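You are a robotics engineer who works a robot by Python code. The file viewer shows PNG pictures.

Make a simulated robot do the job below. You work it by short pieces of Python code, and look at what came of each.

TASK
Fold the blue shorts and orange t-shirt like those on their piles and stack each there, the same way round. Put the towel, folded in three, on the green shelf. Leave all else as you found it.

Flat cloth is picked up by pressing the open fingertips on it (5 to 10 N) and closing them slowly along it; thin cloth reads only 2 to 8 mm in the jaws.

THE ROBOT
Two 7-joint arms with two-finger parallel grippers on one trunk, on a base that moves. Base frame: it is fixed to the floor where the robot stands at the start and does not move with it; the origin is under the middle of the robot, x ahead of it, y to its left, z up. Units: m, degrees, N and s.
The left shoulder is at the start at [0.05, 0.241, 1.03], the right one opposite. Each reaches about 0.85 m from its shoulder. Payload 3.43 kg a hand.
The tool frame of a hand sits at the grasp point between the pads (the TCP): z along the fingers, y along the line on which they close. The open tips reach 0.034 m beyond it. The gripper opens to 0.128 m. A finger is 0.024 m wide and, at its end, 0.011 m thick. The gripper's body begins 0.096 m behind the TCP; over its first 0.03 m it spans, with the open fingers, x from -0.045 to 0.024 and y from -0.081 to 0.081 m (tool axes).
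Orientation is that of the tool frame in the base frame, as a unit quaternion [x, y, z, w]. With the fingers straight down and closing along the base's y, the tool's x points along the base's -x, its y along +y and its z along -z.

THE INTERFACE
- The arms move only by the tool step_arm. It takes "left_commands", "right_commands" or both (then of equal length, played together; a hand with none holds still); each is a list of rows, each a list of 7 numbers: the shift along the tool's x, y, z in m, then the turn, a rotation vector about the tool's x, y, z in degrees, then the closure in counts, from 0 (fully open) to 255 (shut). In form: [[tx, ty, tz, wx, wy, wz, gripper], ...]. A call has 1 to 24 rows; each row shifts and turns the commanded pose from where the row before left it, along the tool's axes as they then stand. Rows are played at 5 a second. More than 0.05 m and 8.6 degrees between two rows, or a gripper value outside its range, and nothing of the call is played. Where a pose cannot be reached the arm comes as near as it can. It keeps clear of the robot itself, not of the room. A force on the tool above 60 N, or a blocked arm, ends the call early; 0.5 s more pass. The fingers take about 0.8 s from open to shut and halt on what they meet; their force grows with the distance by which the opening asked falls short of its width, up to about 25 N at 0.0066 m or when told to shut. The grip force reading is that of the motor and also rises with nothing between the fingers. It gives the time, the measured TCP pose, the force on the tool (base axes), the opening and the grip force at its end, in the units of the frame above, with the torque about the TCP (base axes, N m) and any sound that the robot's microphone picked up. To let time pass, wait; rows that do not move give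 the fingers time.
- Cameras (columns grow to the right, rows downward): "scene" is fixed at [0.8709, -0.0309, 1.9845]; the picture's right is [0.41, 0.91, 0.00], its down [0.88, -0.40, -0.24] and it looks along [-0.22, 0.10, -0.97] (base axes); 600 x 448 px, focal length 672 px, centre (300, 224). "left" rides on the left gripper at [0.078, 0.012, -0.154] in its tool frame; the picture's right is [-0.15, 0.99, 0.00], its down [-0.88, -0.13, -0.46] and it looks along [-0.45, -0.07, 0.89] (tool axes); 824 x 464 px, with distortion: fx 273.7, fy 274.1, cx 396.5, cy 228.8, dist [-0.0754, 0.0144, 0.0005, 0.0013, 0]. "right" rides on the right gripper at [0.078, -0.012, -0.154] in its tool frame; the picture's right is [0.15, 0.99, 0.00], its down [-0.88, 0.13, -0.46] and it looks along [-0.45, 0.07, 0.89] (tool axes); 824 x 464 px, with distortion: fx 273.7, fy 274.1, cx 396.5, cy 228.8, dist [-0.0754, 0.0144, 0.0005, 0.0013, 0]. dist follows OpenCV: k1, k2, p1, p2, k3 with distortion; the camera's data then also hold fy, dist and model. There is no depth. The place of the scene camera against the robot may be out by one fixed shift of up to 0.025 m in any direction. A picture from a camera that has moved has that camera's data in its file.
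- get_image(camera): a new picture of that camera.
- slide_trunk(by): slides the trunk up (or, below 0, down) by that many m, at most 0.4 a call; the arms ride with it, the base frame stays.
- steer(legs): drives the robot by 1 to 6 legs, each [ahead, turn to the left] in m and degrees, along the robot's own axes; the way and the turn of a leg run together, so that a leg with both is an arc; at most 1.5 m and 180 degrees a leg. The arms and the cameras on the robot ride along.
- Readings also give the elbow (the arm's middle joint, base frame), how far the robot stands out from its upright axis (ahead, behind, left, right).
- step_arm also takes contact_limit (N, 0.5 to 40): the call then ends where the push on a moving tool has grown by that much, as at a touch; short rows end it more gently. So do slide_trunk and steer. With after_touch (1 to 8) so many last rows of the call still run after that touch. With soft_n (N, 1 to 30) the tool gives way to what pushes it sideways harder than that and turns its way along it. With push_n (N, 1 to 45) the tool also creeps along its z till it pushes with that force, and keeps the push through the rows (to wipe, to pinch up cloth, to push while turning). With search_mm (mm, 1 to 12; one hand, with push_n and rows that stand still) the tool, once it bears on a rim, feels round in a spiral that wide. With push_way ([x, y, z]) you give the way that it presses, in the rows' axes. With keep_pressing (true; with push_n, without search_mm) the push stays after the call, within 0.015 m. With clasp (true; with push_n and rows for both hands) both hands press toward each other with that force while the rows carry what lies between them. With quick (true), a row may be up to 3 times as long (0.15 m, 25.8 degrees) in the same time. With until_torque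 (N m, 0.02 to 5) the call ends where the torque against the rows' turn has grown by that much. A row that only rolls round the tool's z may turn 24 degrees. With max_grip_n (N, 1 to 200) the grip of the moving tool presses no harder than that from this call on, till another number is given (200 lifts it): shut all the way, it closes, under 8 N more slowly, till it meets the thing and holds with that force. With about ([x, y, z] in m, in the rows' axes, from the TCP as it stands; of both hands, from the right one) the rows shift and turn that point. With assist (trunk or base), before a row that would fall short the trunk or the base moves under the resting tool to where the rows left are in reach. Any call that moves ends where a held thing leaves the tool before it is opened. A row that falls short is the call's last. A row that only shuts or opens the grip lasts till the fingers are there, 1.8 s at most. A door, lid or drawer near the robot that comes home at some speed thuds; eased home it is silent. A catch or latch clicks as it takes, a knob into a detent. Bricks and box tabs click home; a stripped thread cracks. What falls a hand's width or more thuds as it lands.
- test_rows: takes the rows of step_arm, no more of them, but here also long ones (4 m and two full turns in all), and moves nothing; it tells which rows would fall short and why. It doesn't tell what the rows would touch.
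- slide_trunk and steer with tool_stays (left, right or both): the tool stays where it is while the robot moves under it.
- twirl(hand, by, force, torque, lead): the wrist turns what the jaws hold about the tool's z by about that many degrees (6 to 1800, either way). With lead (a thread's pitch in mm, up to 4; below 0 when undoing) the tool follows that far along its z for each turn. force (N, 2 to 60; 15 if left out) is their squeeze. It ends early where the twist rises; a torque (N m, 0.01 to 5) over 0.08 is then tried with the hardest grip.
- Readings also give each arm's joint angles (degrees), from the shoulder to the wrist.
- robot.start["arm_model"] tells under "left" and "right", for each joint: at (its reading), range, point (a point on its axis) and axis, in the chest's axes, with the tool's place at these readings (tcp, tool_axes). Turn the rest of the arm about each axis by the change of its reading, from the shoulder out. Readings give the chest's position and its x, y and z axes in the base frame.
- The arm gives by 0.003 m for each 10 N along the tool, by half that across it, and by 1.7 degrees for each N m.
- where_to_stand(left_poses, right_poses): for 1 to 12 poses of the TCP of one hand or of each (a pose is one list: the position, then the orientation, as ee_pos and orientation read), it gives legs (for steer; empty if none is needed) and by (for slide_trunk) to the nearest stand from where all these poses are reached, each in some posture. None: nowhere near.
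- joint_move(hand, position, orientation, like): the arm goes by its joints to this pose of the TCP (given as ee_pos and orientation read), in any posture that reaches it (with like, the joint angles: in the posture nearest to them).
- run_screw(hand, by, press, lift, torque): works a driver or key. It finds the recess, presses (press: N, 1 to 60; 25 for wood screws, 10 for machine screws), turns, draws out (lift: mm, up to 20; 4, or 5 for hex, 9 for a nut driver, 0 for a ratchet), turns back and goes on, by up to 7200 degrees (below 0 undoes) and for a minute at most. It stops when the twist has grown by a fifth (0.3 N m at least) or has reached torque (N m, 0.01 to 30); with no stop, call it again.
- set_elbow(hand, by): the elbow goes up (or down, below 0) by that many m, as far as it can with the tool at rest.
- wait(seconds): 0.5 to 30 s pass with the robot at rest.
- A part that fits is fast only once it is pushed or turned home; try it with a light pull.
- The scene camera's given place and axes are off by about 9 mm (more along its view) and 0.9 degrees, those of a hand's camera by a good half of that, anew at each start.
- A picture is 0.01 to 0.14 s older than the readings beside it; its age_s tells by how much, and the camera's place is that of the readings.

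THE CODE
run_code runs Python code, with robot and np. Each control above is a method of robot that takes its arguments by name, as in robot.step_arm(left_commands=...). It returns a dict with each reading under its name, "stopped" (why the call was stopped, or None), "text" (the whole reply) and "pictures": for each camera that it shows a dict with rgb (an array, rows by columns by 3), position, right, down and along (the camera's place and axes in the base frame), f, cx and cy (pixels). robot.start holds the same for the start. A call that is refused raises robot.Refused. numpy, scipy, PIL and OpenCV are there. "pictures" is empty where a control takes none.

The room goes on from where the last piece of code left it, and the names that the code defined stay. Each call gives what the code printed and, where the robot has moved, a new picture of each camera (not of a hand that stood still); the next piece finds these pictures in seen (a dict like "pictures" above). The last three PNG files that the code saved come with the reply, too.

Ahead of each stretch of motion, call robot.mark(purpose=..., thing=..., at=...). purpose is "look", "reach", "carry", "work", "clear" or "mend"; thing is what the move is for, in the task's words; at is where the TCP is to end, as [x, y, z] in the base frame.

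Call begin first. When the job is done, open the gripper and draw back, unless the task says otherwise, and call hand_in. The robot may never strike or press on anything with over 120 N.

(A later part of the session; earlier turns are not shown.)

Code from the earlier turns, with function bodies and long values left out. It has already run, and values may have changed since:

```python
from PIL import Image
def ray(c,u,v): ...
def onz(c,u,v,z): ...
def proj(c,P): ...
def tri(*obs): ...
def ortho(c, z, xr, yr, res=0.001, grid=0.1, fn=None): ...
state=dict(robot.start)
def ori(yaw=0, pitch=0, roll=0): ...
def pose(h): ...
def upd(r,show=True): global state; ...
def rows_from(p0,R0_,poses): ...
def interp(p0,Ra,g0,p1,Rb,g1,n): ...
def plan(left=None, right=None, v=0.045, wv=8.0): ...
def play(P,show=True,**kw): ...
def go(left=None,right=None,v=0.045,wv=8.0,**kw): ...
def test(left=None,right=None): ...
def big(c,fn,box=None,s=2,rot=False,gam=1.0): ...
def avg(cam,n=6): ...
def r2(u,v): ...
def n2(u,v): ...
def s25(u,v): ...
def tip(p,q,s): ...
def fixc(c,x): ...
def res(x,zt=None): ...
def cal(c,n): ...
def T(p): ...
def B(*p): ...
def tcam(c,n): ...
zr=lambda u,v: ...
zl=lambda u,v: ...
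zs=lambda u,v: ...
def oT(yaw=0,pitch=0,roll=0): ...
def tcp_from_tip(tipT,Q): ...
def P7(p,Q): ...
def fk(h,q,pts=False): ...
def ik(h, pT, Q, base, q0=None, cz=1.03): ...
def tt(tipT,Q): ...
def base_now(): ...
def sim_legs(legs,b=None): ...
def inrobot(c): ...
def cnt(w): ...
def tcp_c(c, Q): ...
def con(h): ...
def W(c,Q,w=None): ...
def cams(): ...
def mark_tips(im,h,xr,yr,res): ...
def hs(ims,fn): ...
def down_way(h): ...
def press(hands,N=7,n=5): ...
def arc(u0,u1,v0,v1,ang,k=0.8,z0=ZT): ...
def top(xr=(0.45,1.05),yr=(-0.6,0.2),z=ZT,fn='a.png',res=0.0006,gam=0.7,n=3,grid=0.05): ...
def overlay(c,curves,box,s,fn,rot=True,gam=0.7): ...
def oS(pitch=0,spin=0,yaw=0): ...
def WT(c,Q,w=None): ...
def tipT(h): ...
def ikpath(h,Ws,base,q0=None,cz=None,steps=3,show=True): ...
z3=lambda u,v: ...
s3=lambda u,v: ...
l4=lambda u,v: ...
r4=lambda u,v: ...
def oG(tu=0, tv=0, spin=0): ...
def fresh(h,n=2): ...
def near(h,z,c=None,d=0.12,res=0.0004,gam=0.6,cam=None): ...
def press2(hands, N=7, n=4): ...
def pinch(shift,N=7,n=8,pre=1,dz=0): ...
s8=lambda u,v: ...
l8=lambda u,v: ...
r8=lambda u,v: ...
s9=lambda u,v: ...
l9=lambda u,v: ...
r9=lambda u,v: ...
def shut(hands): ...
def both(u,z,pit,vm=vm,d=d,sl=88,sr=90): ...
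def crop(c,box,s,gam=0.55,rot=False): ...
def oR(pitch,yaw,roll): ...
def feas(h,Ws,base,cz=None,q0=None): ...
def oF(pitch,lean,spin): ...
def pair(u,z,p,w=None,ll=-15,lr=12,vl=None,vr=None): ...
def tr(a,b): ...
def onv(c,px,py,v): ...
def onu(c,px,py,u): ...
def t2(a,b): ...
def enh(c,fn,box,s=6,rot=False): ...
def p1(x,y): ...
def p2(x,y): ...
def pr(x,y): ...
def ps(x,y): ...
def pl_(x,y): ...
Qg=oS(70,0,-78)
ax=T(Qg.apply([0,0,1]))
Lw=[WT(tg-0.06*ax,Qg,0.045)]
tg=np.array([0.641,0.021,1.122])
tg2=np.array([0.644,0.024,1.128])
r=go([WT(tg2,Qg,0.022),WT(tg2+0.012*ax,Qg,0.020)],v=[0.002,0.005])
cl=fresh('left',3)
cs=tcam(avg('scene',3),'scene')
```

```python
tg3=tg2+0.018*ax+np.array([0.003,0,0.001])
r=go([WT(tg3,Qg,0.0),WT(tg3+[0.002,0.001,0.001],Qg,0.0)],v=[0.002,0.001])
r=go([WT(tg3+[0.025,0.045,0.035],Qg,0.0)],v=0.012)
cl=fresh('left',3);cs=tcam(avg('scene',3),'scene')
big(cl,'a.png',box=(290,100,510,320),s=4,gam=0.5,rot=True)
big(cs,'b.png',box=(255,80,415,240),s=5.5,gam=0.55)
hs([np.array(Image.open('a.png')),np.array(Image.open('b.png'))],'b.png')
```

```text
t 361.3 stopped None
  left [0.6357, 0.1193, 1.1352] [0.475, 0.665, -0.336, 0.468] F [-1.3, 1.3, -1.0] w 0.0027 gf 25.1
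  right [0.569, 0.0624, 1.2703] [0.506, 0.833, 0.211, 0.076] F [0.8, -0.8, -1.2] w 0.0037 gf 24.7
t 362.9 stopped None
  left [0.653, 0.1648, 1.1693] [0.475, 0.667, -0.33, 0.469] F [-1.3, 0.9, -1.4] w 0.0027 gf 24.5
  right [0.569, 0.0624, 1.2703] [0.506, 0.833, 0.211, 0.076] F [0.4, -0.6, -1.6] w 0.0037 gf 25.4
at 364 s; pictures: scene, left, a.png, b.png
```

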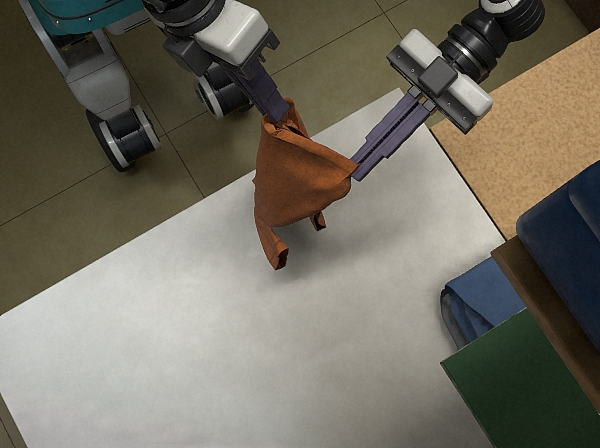

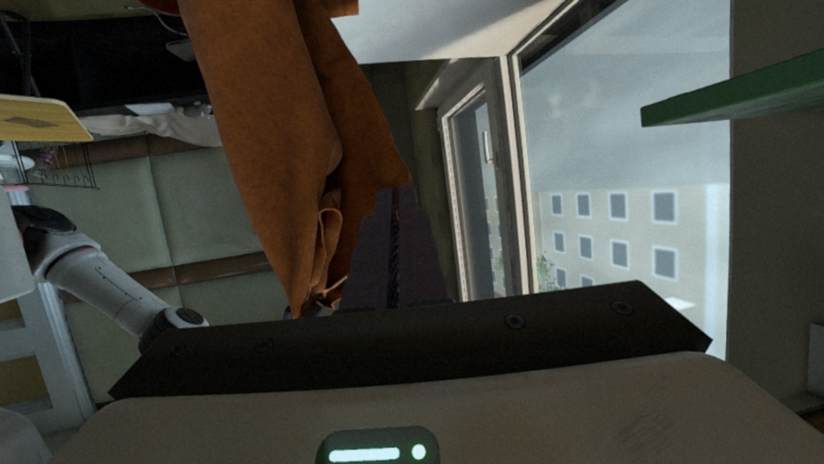

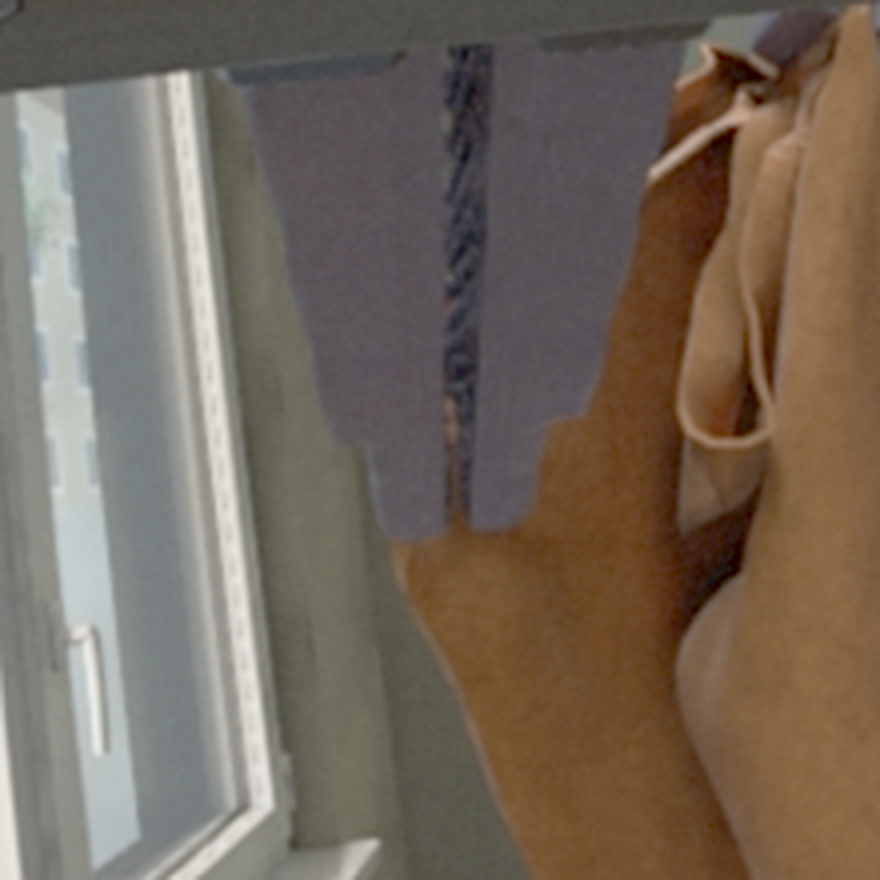

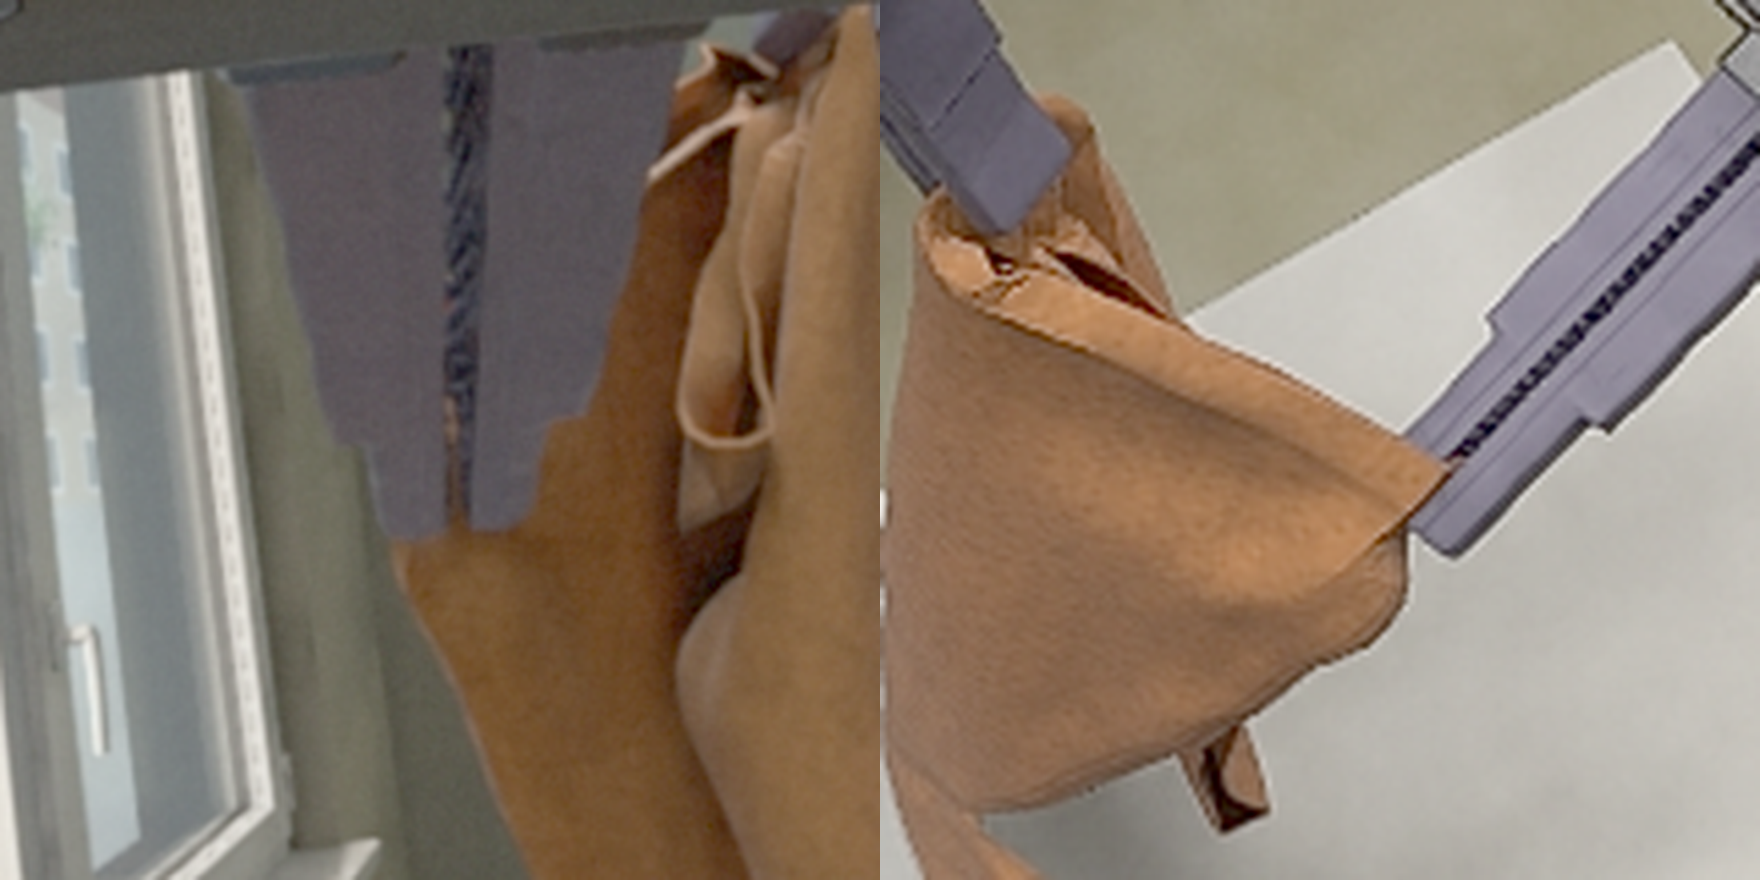

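```python
pr_,Qr_=pose('right')
L1=WT([0.615,0.085,1.25],oS(58,0,-72));R1=(pr_,Qr_,None)
L2=WT([0.61,0.085,1.27],oS(56,0,-70));R2=(pr_+B(-0.003,-0.003,0.003),Qr_,cnt(0.03))
L3=WT([0.59,0.08,1.30],oS(52,0,-66));R3=WT([0.56,-0.09,1.27],oG(25,25,-50),0.05)
L4=WT([0.56,0.05,1.33],oS(48,0,-62));R4=WT([0.53,-0.20,1.06],oS(72,0,68),0.06)
r=test([L1,L2,L3,L4],[R1,R2,R3,R4])
if 'every row is in reach' in r['text']:
    robot.mark(purpose='work',thing='orange t-shirt: hang by one hem corner',at=list(map(float,L4[0])))
    r=go([L1,L2],[R1,R2],v=[0.025,0.005])
    r=go([L3,L4],[R3,R4],v=0.03)
    cl=fresh('left',3);cr=fresh('right',3)
    big(cl,'a.png',s=1.3,gam=0.6,rot=True);big(cr,'b.png',s=1.6,gam=0.6,rot=True)
```

```text
every row is in reach
t 367.5 stopped None
  left [0.5836, 0.1834, 1.2895] [0.462, 0.753, -0.247, 0.399] F [-0.7, 0.3, -1.2] w 0.0027 gf 24.4
  right [0.5663, 0.0594, 1.2735] [0.509, 0.831, 0.211, 0.077] F [1.4, -0.5, -0.5] w 0.0299 gf 0.0
t 371.9 stopped None
  left [0.535, 0.1398, 1.3529] [0.422, 0.811, -0.189, 0.359] F [-0.6, 0.1, -0.5] w 0.0027 gf 25.0
  right [0.5436, -0.1646, 1.07] [-0.493, 0.639, 0.36, 0.467] F [2.0, -4.3, -1.0] w 0.0592 gf 0.0
at 373 s; pictures: scene, right, left, a.png, b.png
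```

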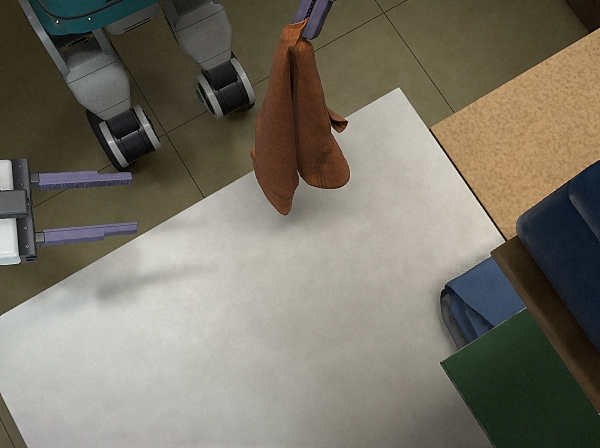

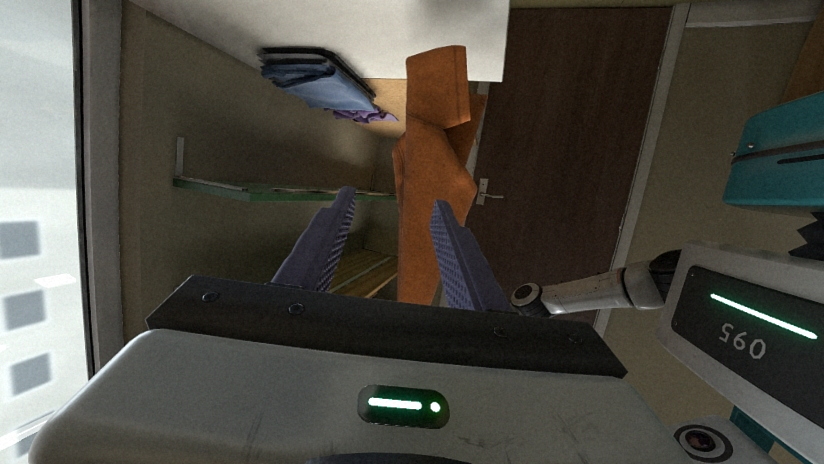

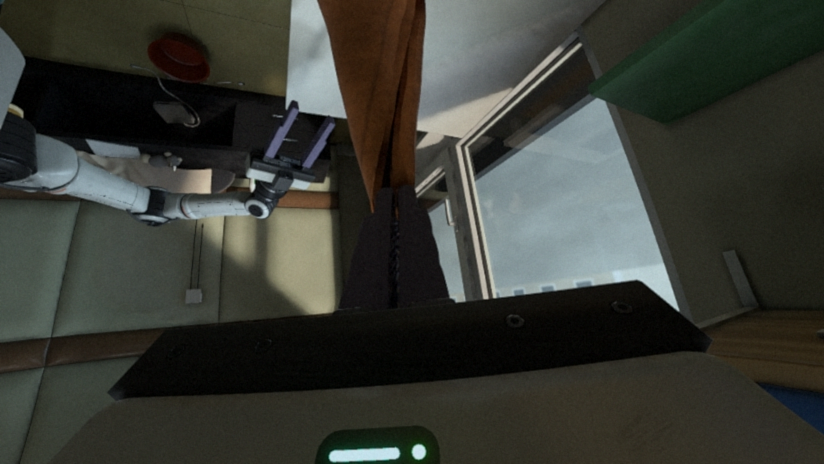

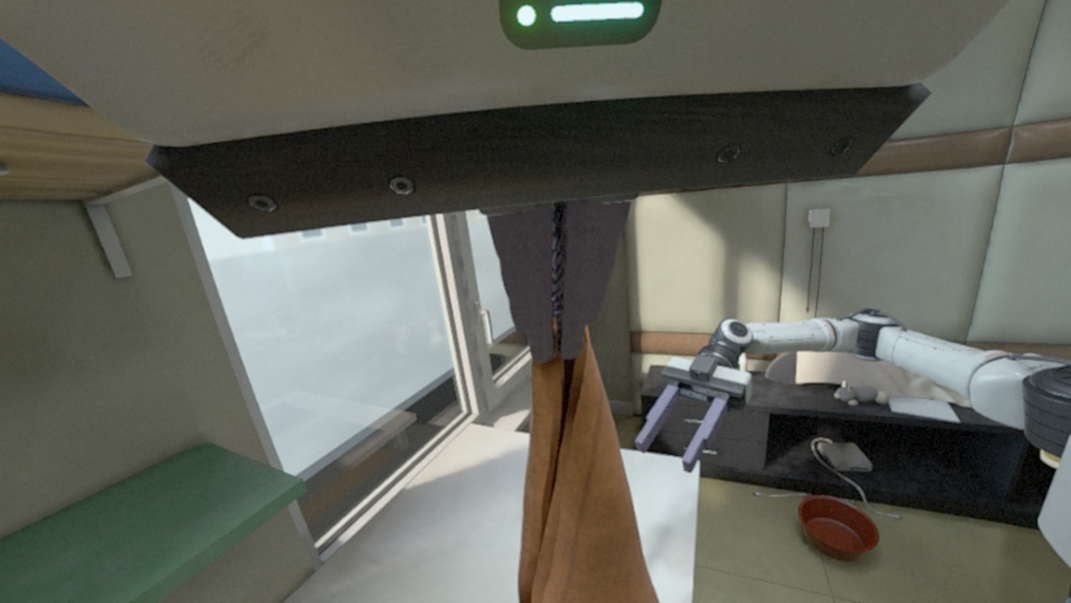

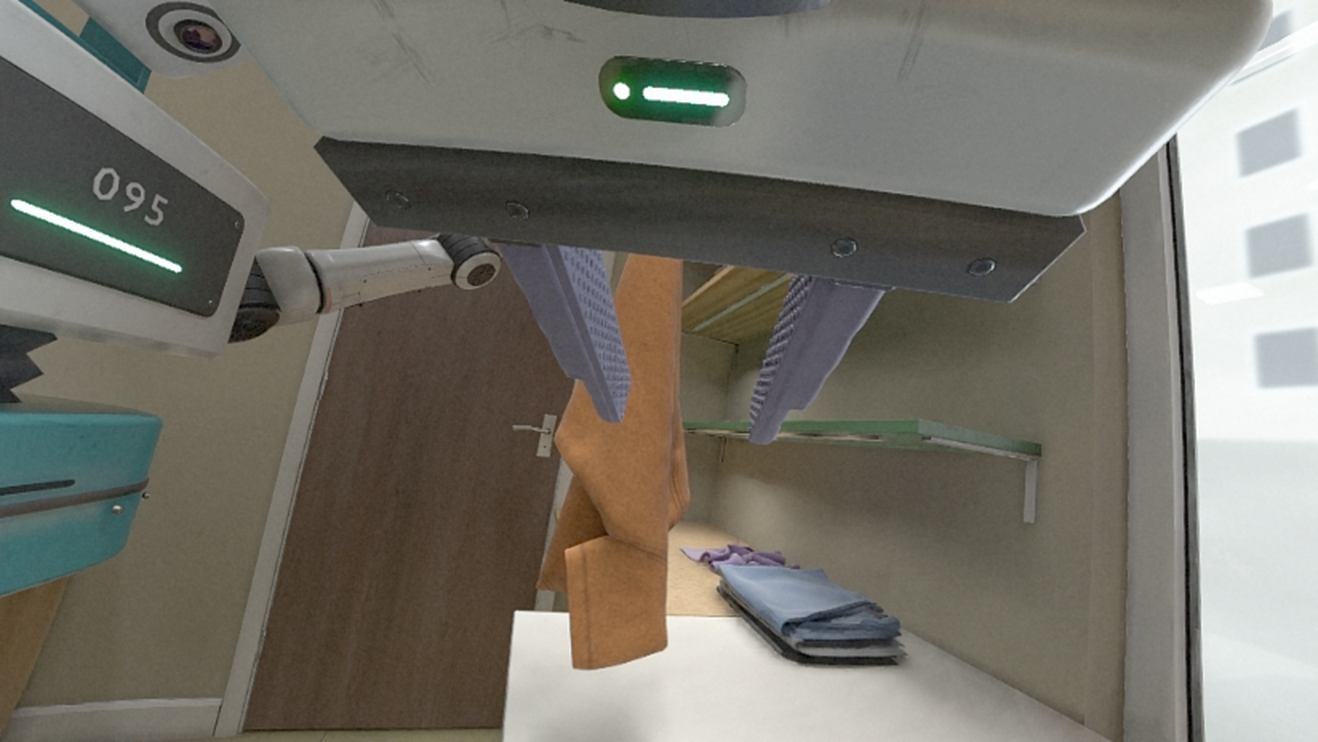

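```python
cl=fresh('left',6);cr=fresh('right',6);cs=tcam(avg('scene',6),'scene')
big(cl,'a.png',box=(300,0,450,230),s=4.5,gam=0.5,rot=True)
big(cr,'b.png',box=(370,30,520,260),s=4.5,gam=0.6,rot=True)
big(cs,'c.png',box=(230,0,380,230),s=4.5,gam=0.55)
hs([np.array(Image.open(f)) for f in('a.png','b.png','c.png')],'c.png')
print(state["left joints allow a turn about the tool's z of"],state['left_joint angles'])
```

```text
[160.0, -200.0] [127.1, 36.3, -73.6, 66.0, 120.5, -89.3, -11.8]
at 373 s; pictures: a.png, b.png
```

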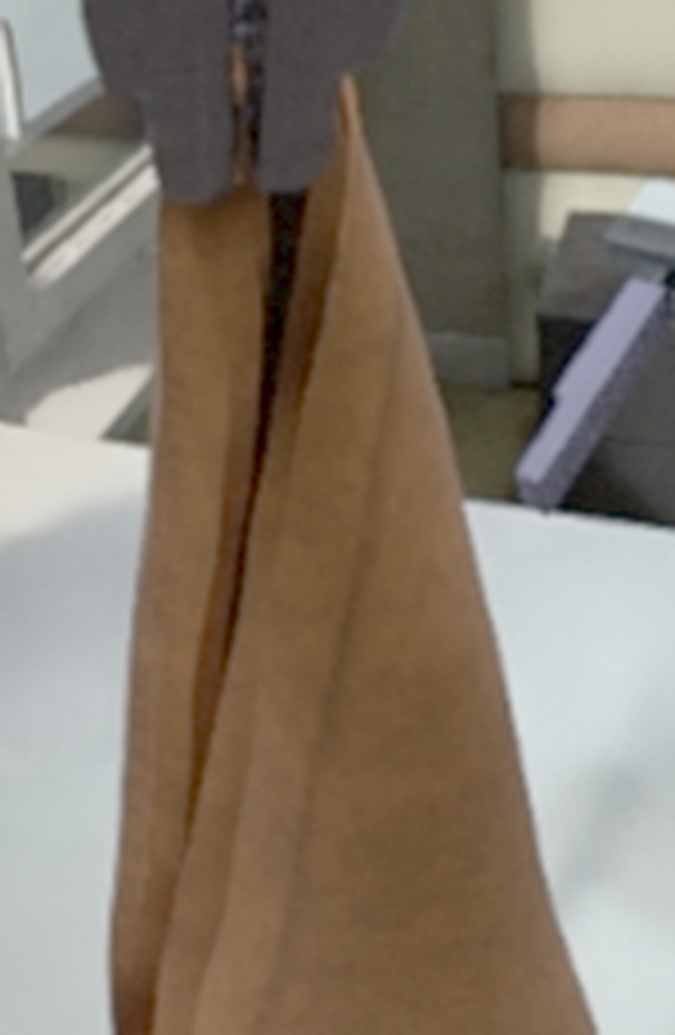

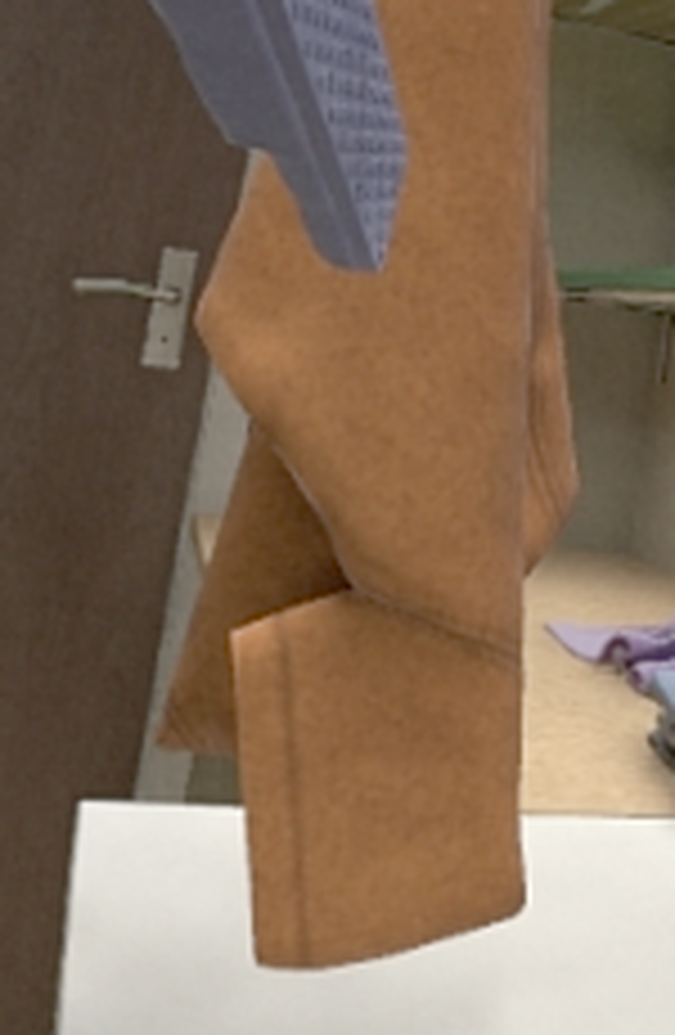

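```python
Lw=[WT([0.55,0.03,1.31],oG(20,-18,-160))]
r=test(Lw)
if 'every row is in reach' in r['text']:
    robot.mark(purpose='work',thing='orange t-shirt: turn second hem corner to the right hand',at=list(map(float,Lw[0][0])))
    r=go(Lw,wv=6,v=0.03)
    cl=fresh('left',4);cr=fresh('right',6);cs=tcam(avg('scene',6),'scene')
    big(cr,'b.png',box=(340,30,520,300),s=4,gam=0.6,rot=True)
    big(cs,'c.png',box=(200,0,380,270),s=4,gam=0.55)
    hs([np.array(Image.open(f)) for f in('b.png','c.png')],'a.png')
```

```text
every row is in reach
t 377.2 stopped None
  left [0.5292, 0.1052, 1.3405] [0.946, 0.227, 0.156, 0.173] F [-0.4, -0.1, -1.5] w 0.0027 gf 25.0
  right [0.5436, -0.1649, 1.0701] [-0.493, 0.639, 0.36, 0.467] F [2.3, -5.3, -0.4] w 0.0592 gf 0.1
at 378 s; pictures: scene, left, b.png, c.png, a.png
```

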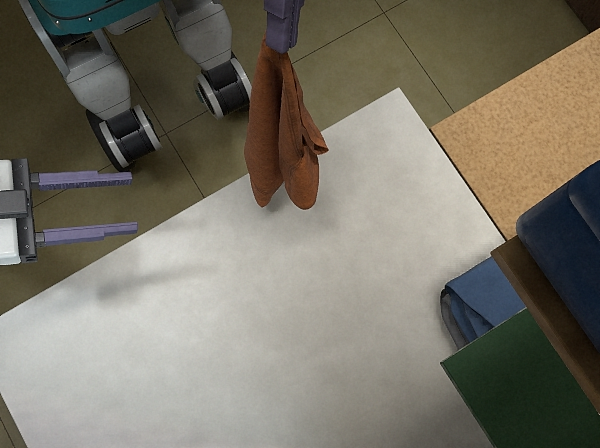

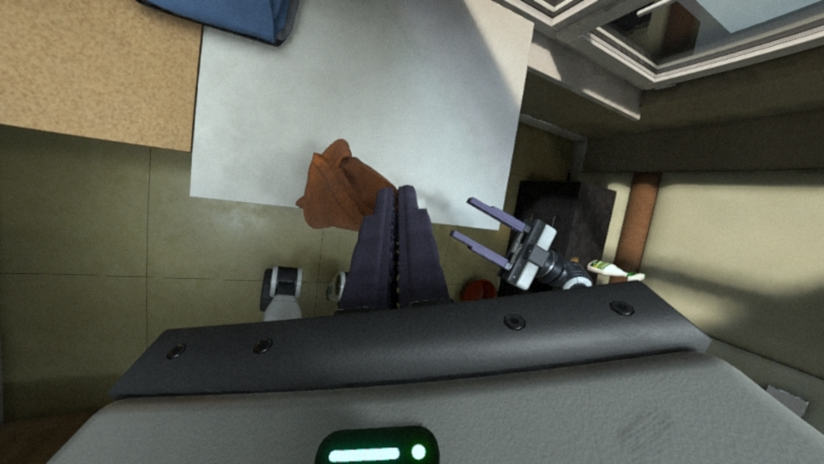

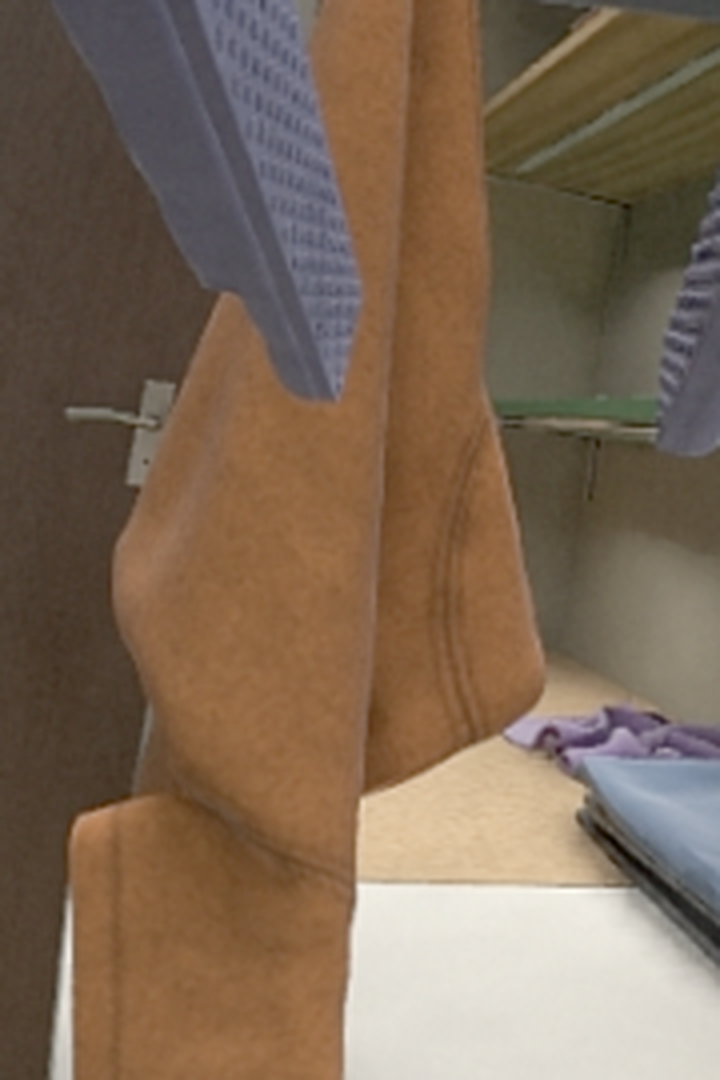

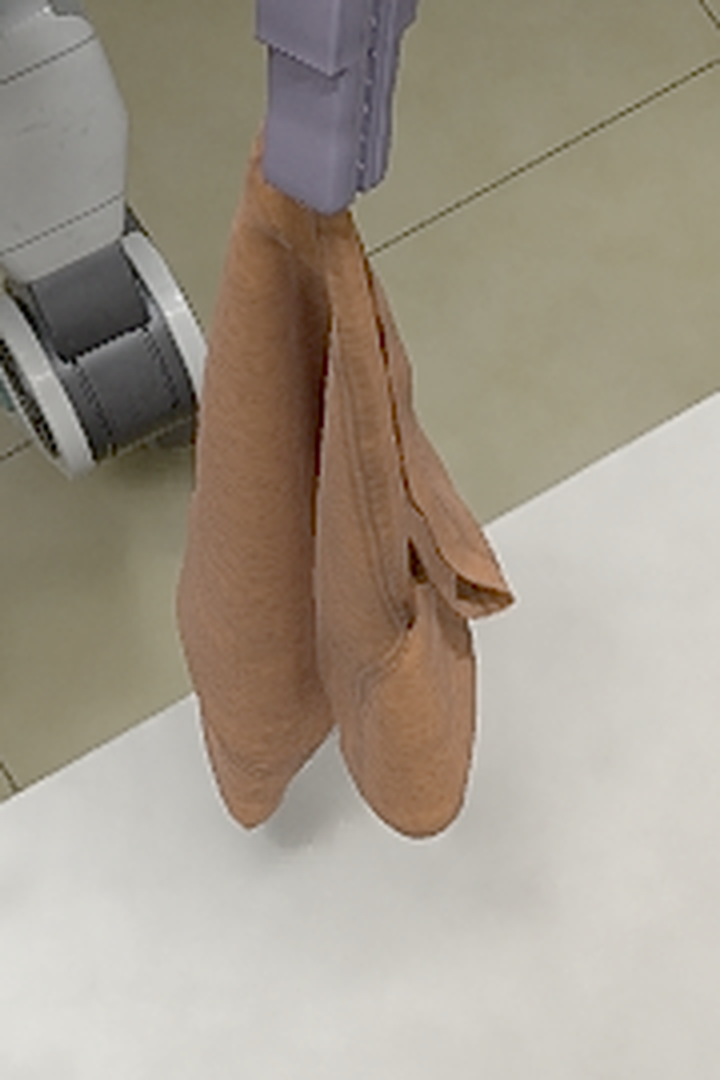

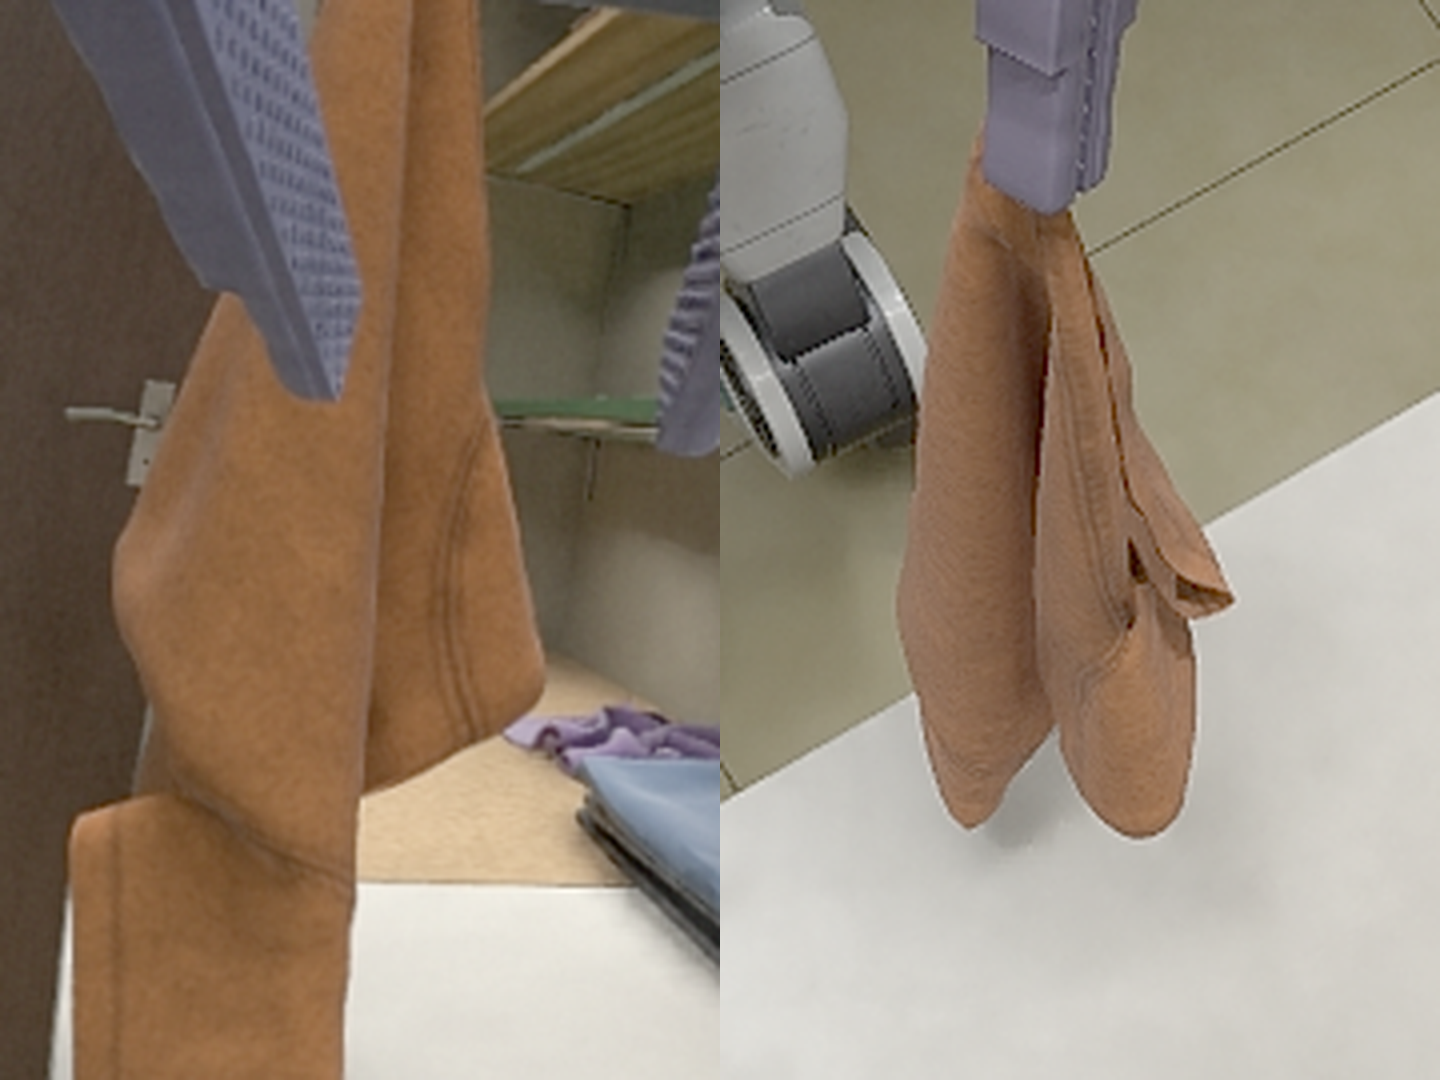

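```python
print(state["left joints allow a turn about the tool's z of"],state['left_joint angles'])
b=base_now()
for p,Q in(([0.55,0.0,1.31],oG(20,-18,-215)),([0.52,-0.06,1.31],oG(15,-25,-235)),([0.50,-0.08,1.31],oG(5,-30,-245)),([0.50,-0.08,1.31],oG(25,-5,-235))):
    ikpath('left',[pose('left'),WT(p,Q)],b,steps=6)
o,d=ray(cs,200+510/4,605/4)
for z in(1.0,1.03,1.06): print((o+d*(z-o[2])/d[2]).round(3))
big(cl,'a.png',box=(280,120,420,250),s=7,gam=0.5)
```

```text
[60.0, -290.0] [131.9, 17.7, -73.9, 52.8, 106.2, -108.3, -109.8]
left [0.538 0.04  1.34 ] [ 132.   18.  -74.   53.  106. -108. -110.] 0.0 0.0 [0.32 0.26 1.33] [0.46 0.11 1.55]
left [0.539 0.01  1.34 ] [ 131.   14.  -71.   50.  104. -108. -164.] 0.0 0.0 [0.32 0.24 1.33] [0.46 0.08 1.55]
left [0.538 0.04  1.34 ] [ 132.   18.  -74.   53.  106. -108. -110.] 0.0 0.0 [0.32 0.26 1.33] [0.46 0.11 1.55]
left [ 0.511 -0.046  1.34 ] [ 121.    9.  -50.   57.   94. -112. -169.] 10.1 1.8 [0.35 0.22 1.3 ] [0.44 0.05 1.54]
left [0.538 0.04  1.34 ] [ 132.   18.  -74.   53.  106. -108. -110.] 0.0 0.0 [0.32 0.26 1.33] [0.46 0.11 1.55]
left [ 0.497 -0.063  1.339] [ 117.    8.  -44.   60.   99. -112. -169.] 25.6 4.6 [0.37 0.21 1.28] [0.45 0.06 1.53]
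left [0.538 0.04  1.34 ] [ 132.   18.  -74.   53.  106. -108. -110.] 0.0 0.0 [0.32 0.26 1.33] [0.46 0.11 1.55]
left [ 0.486 -0.077  1.341] [ 136.    1.  -72.   56.   99. -112. -169.] 12.7 2.2 [0.31 0.17 1.35] [ 0.37 -0.05  1.54]
[0.586 0.08  1.   ]
[0.595 0.073 1.03 ]
[0.603 0.066 1.06 ]
at 378 s; pictures: a.png
```

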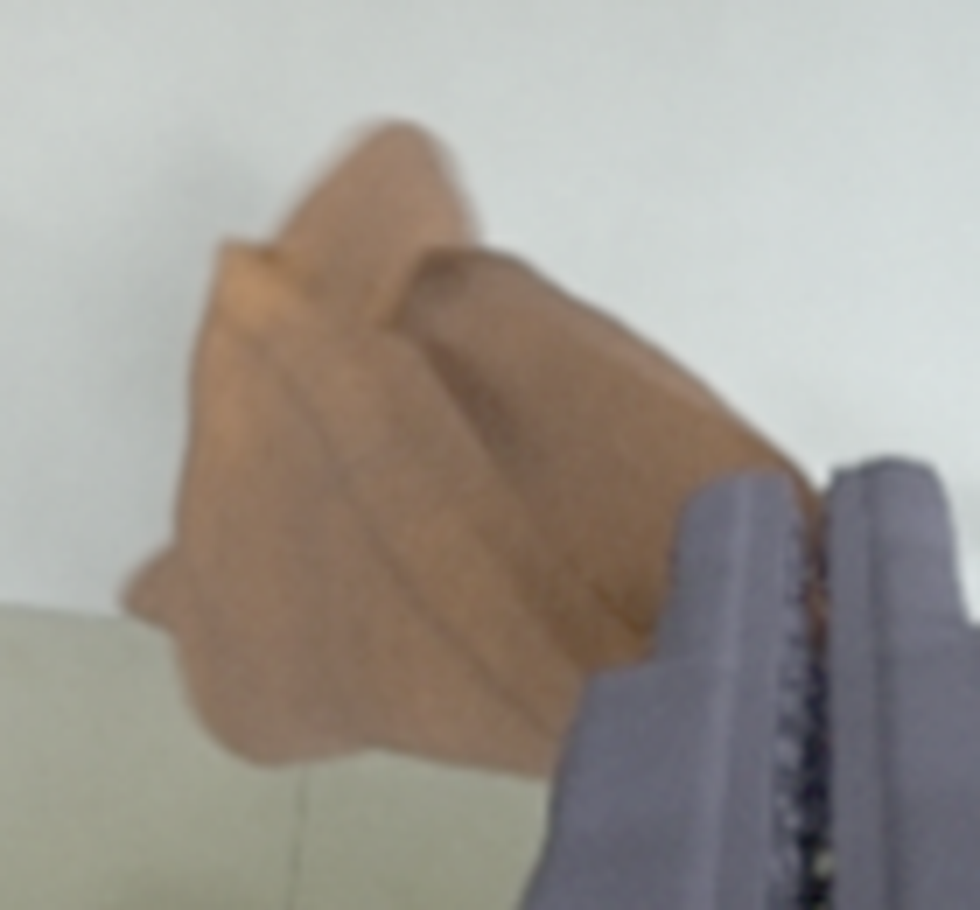

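```python
Lw=[WT([0.505,0.0,1.315],oG(8,-24,-212))]
Rw=[WT([0.565,-0.17,1.04],oS(72,0,108),0.05)]
r=test(Lw,Rw)
if 'every row is in reach' in r['text']:
    r=go(Lw,Rw,wv=6,v=0.03)
    cl=fresh('left',4);cr=fresh('right',6);cs=tcam(avg('scene',6),'scene')
    big(cr,'b.png',box=(310,30,490,300),s=4,gam=0.6,rot=True)
    big(cs,'c.png',box=(150,0,330,270),s=4,gam=0.55)
    hs([np.array(Image.open(f)) for f in('b.png','c.png')],'a.png')
```

```text
every row is in reach
t 380.5 stopped None
  left [0.4964, 0.0754, 1.3455] [0.953, -0.206, 0.134, 0.175] F [-0.1, 1.8, -1.6] w 0.0027 gf 24.9
  right [0.5948, -0.1286, 1.0497] [0.682, -0.435, -0.496, -0.316] F [2.6, -4.2, 0.5] w 0.05 gf 0.0
at 383 s; pictures: scene, right, left, b.png, c.png, a.png
```

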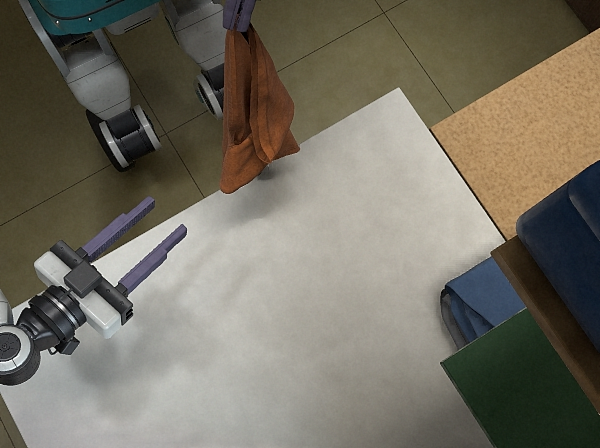

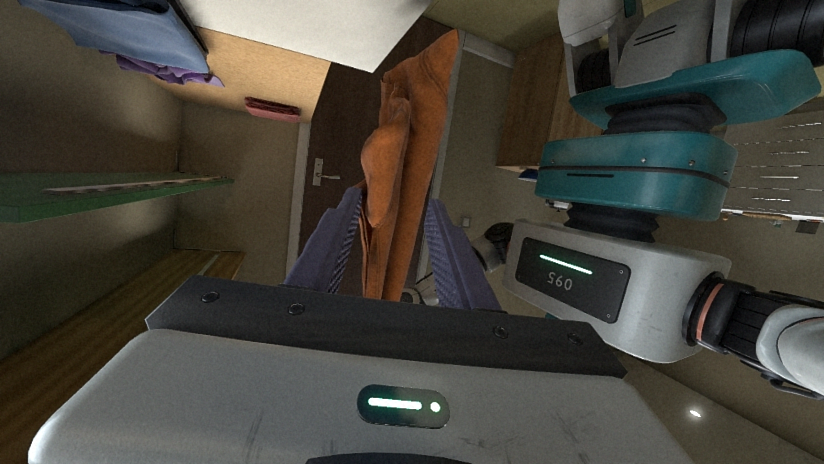

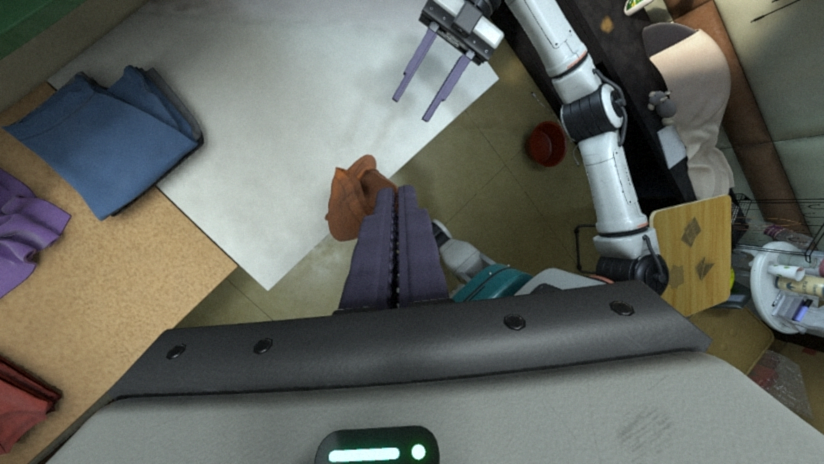

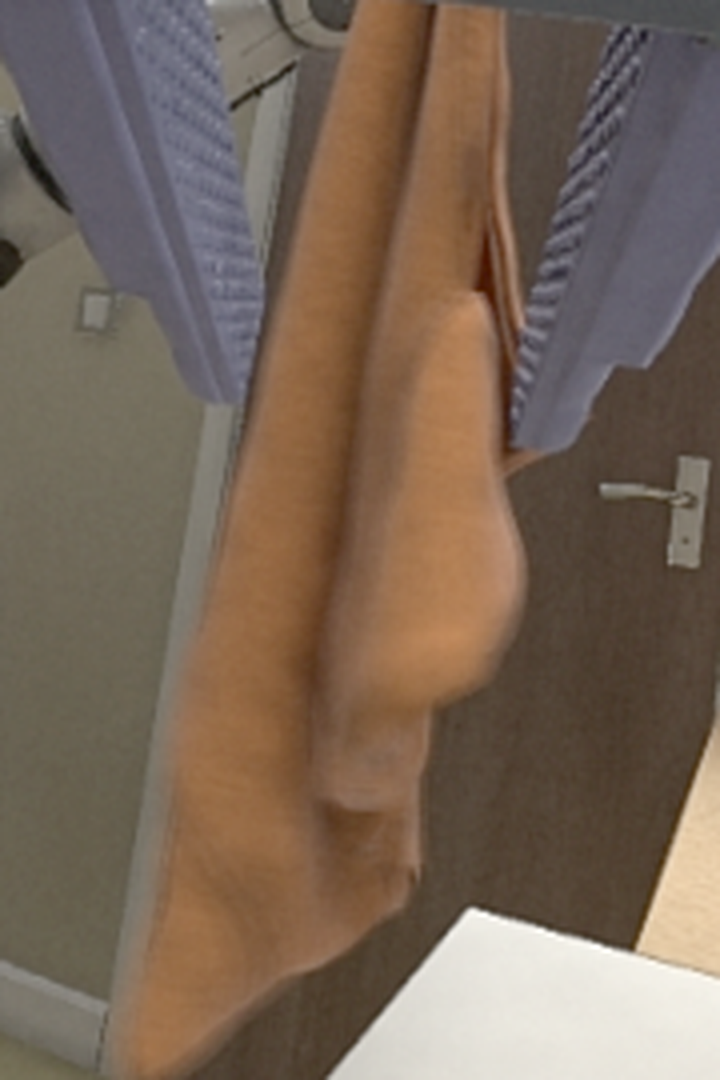

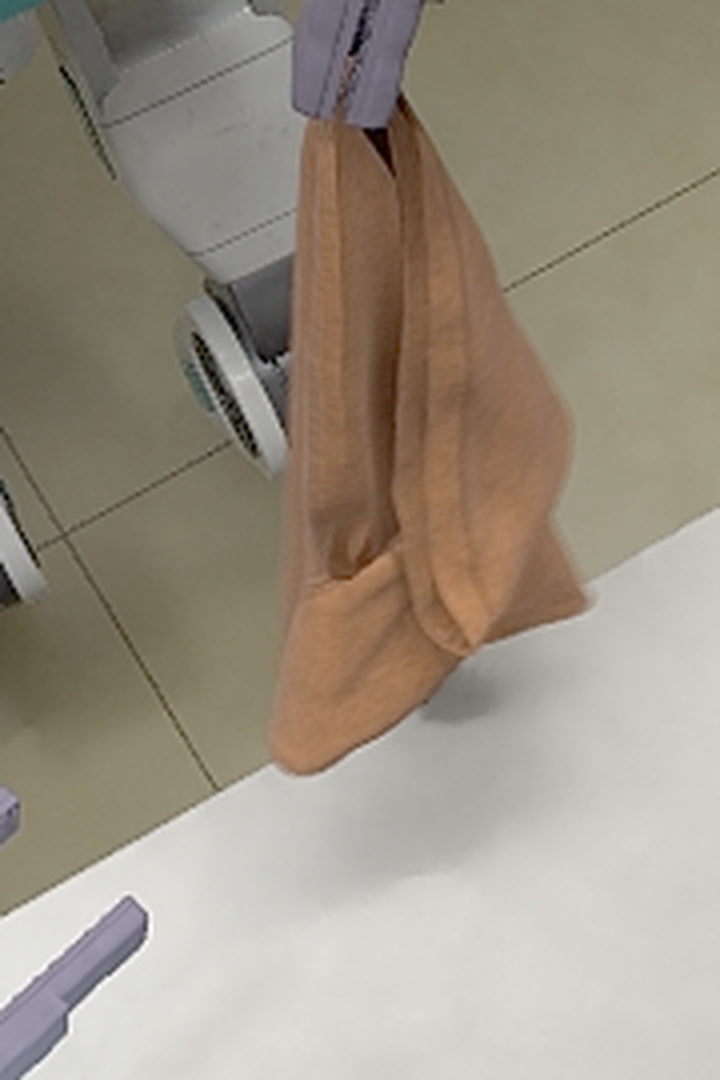

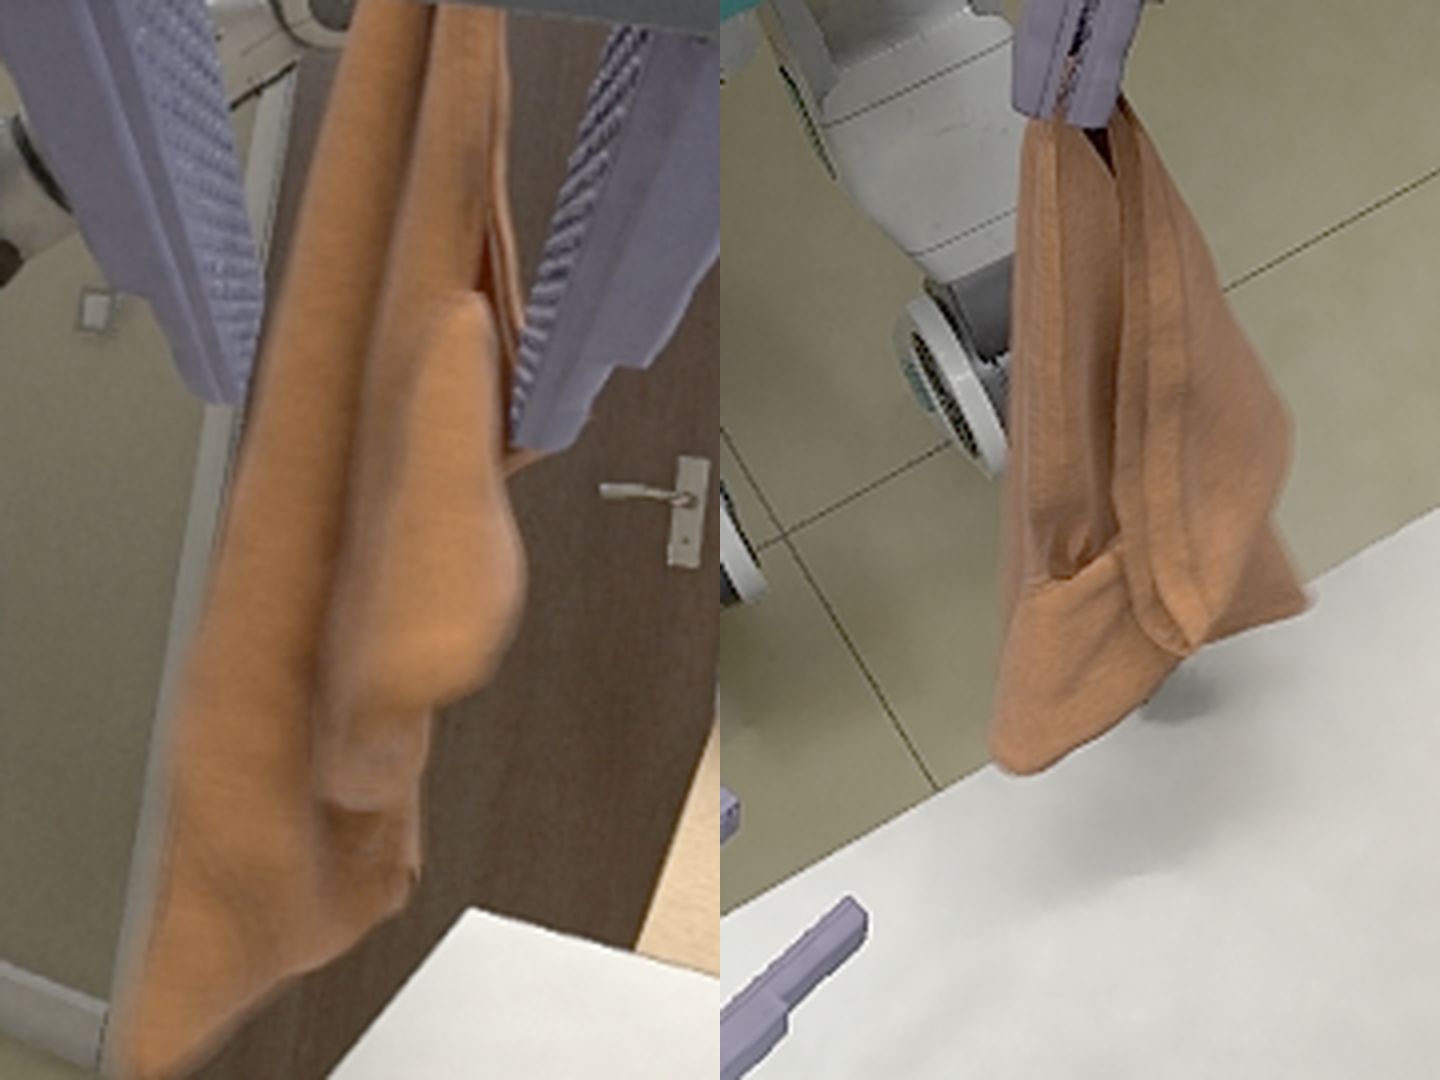

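```python
cl=fresh('left',6);cr=fresh('right',6);cs=tcam(avg('scene',6),'scene')
big(cl,'a.png',box=(310,140,410,255),s=8,gam=0.5)
big(cs,'b.png',box=(210,90,310,205),s=8,gam=0.55)
hs([np.array(Image.open(f)) for f in('a.png','b.png')],'c.png')
big(cr,'a.png',box=(340,110,440,260),s=7,gam=0.6,rot=True)
```

```text
at 383 s; pictures: b.png, c.png, a.png
```

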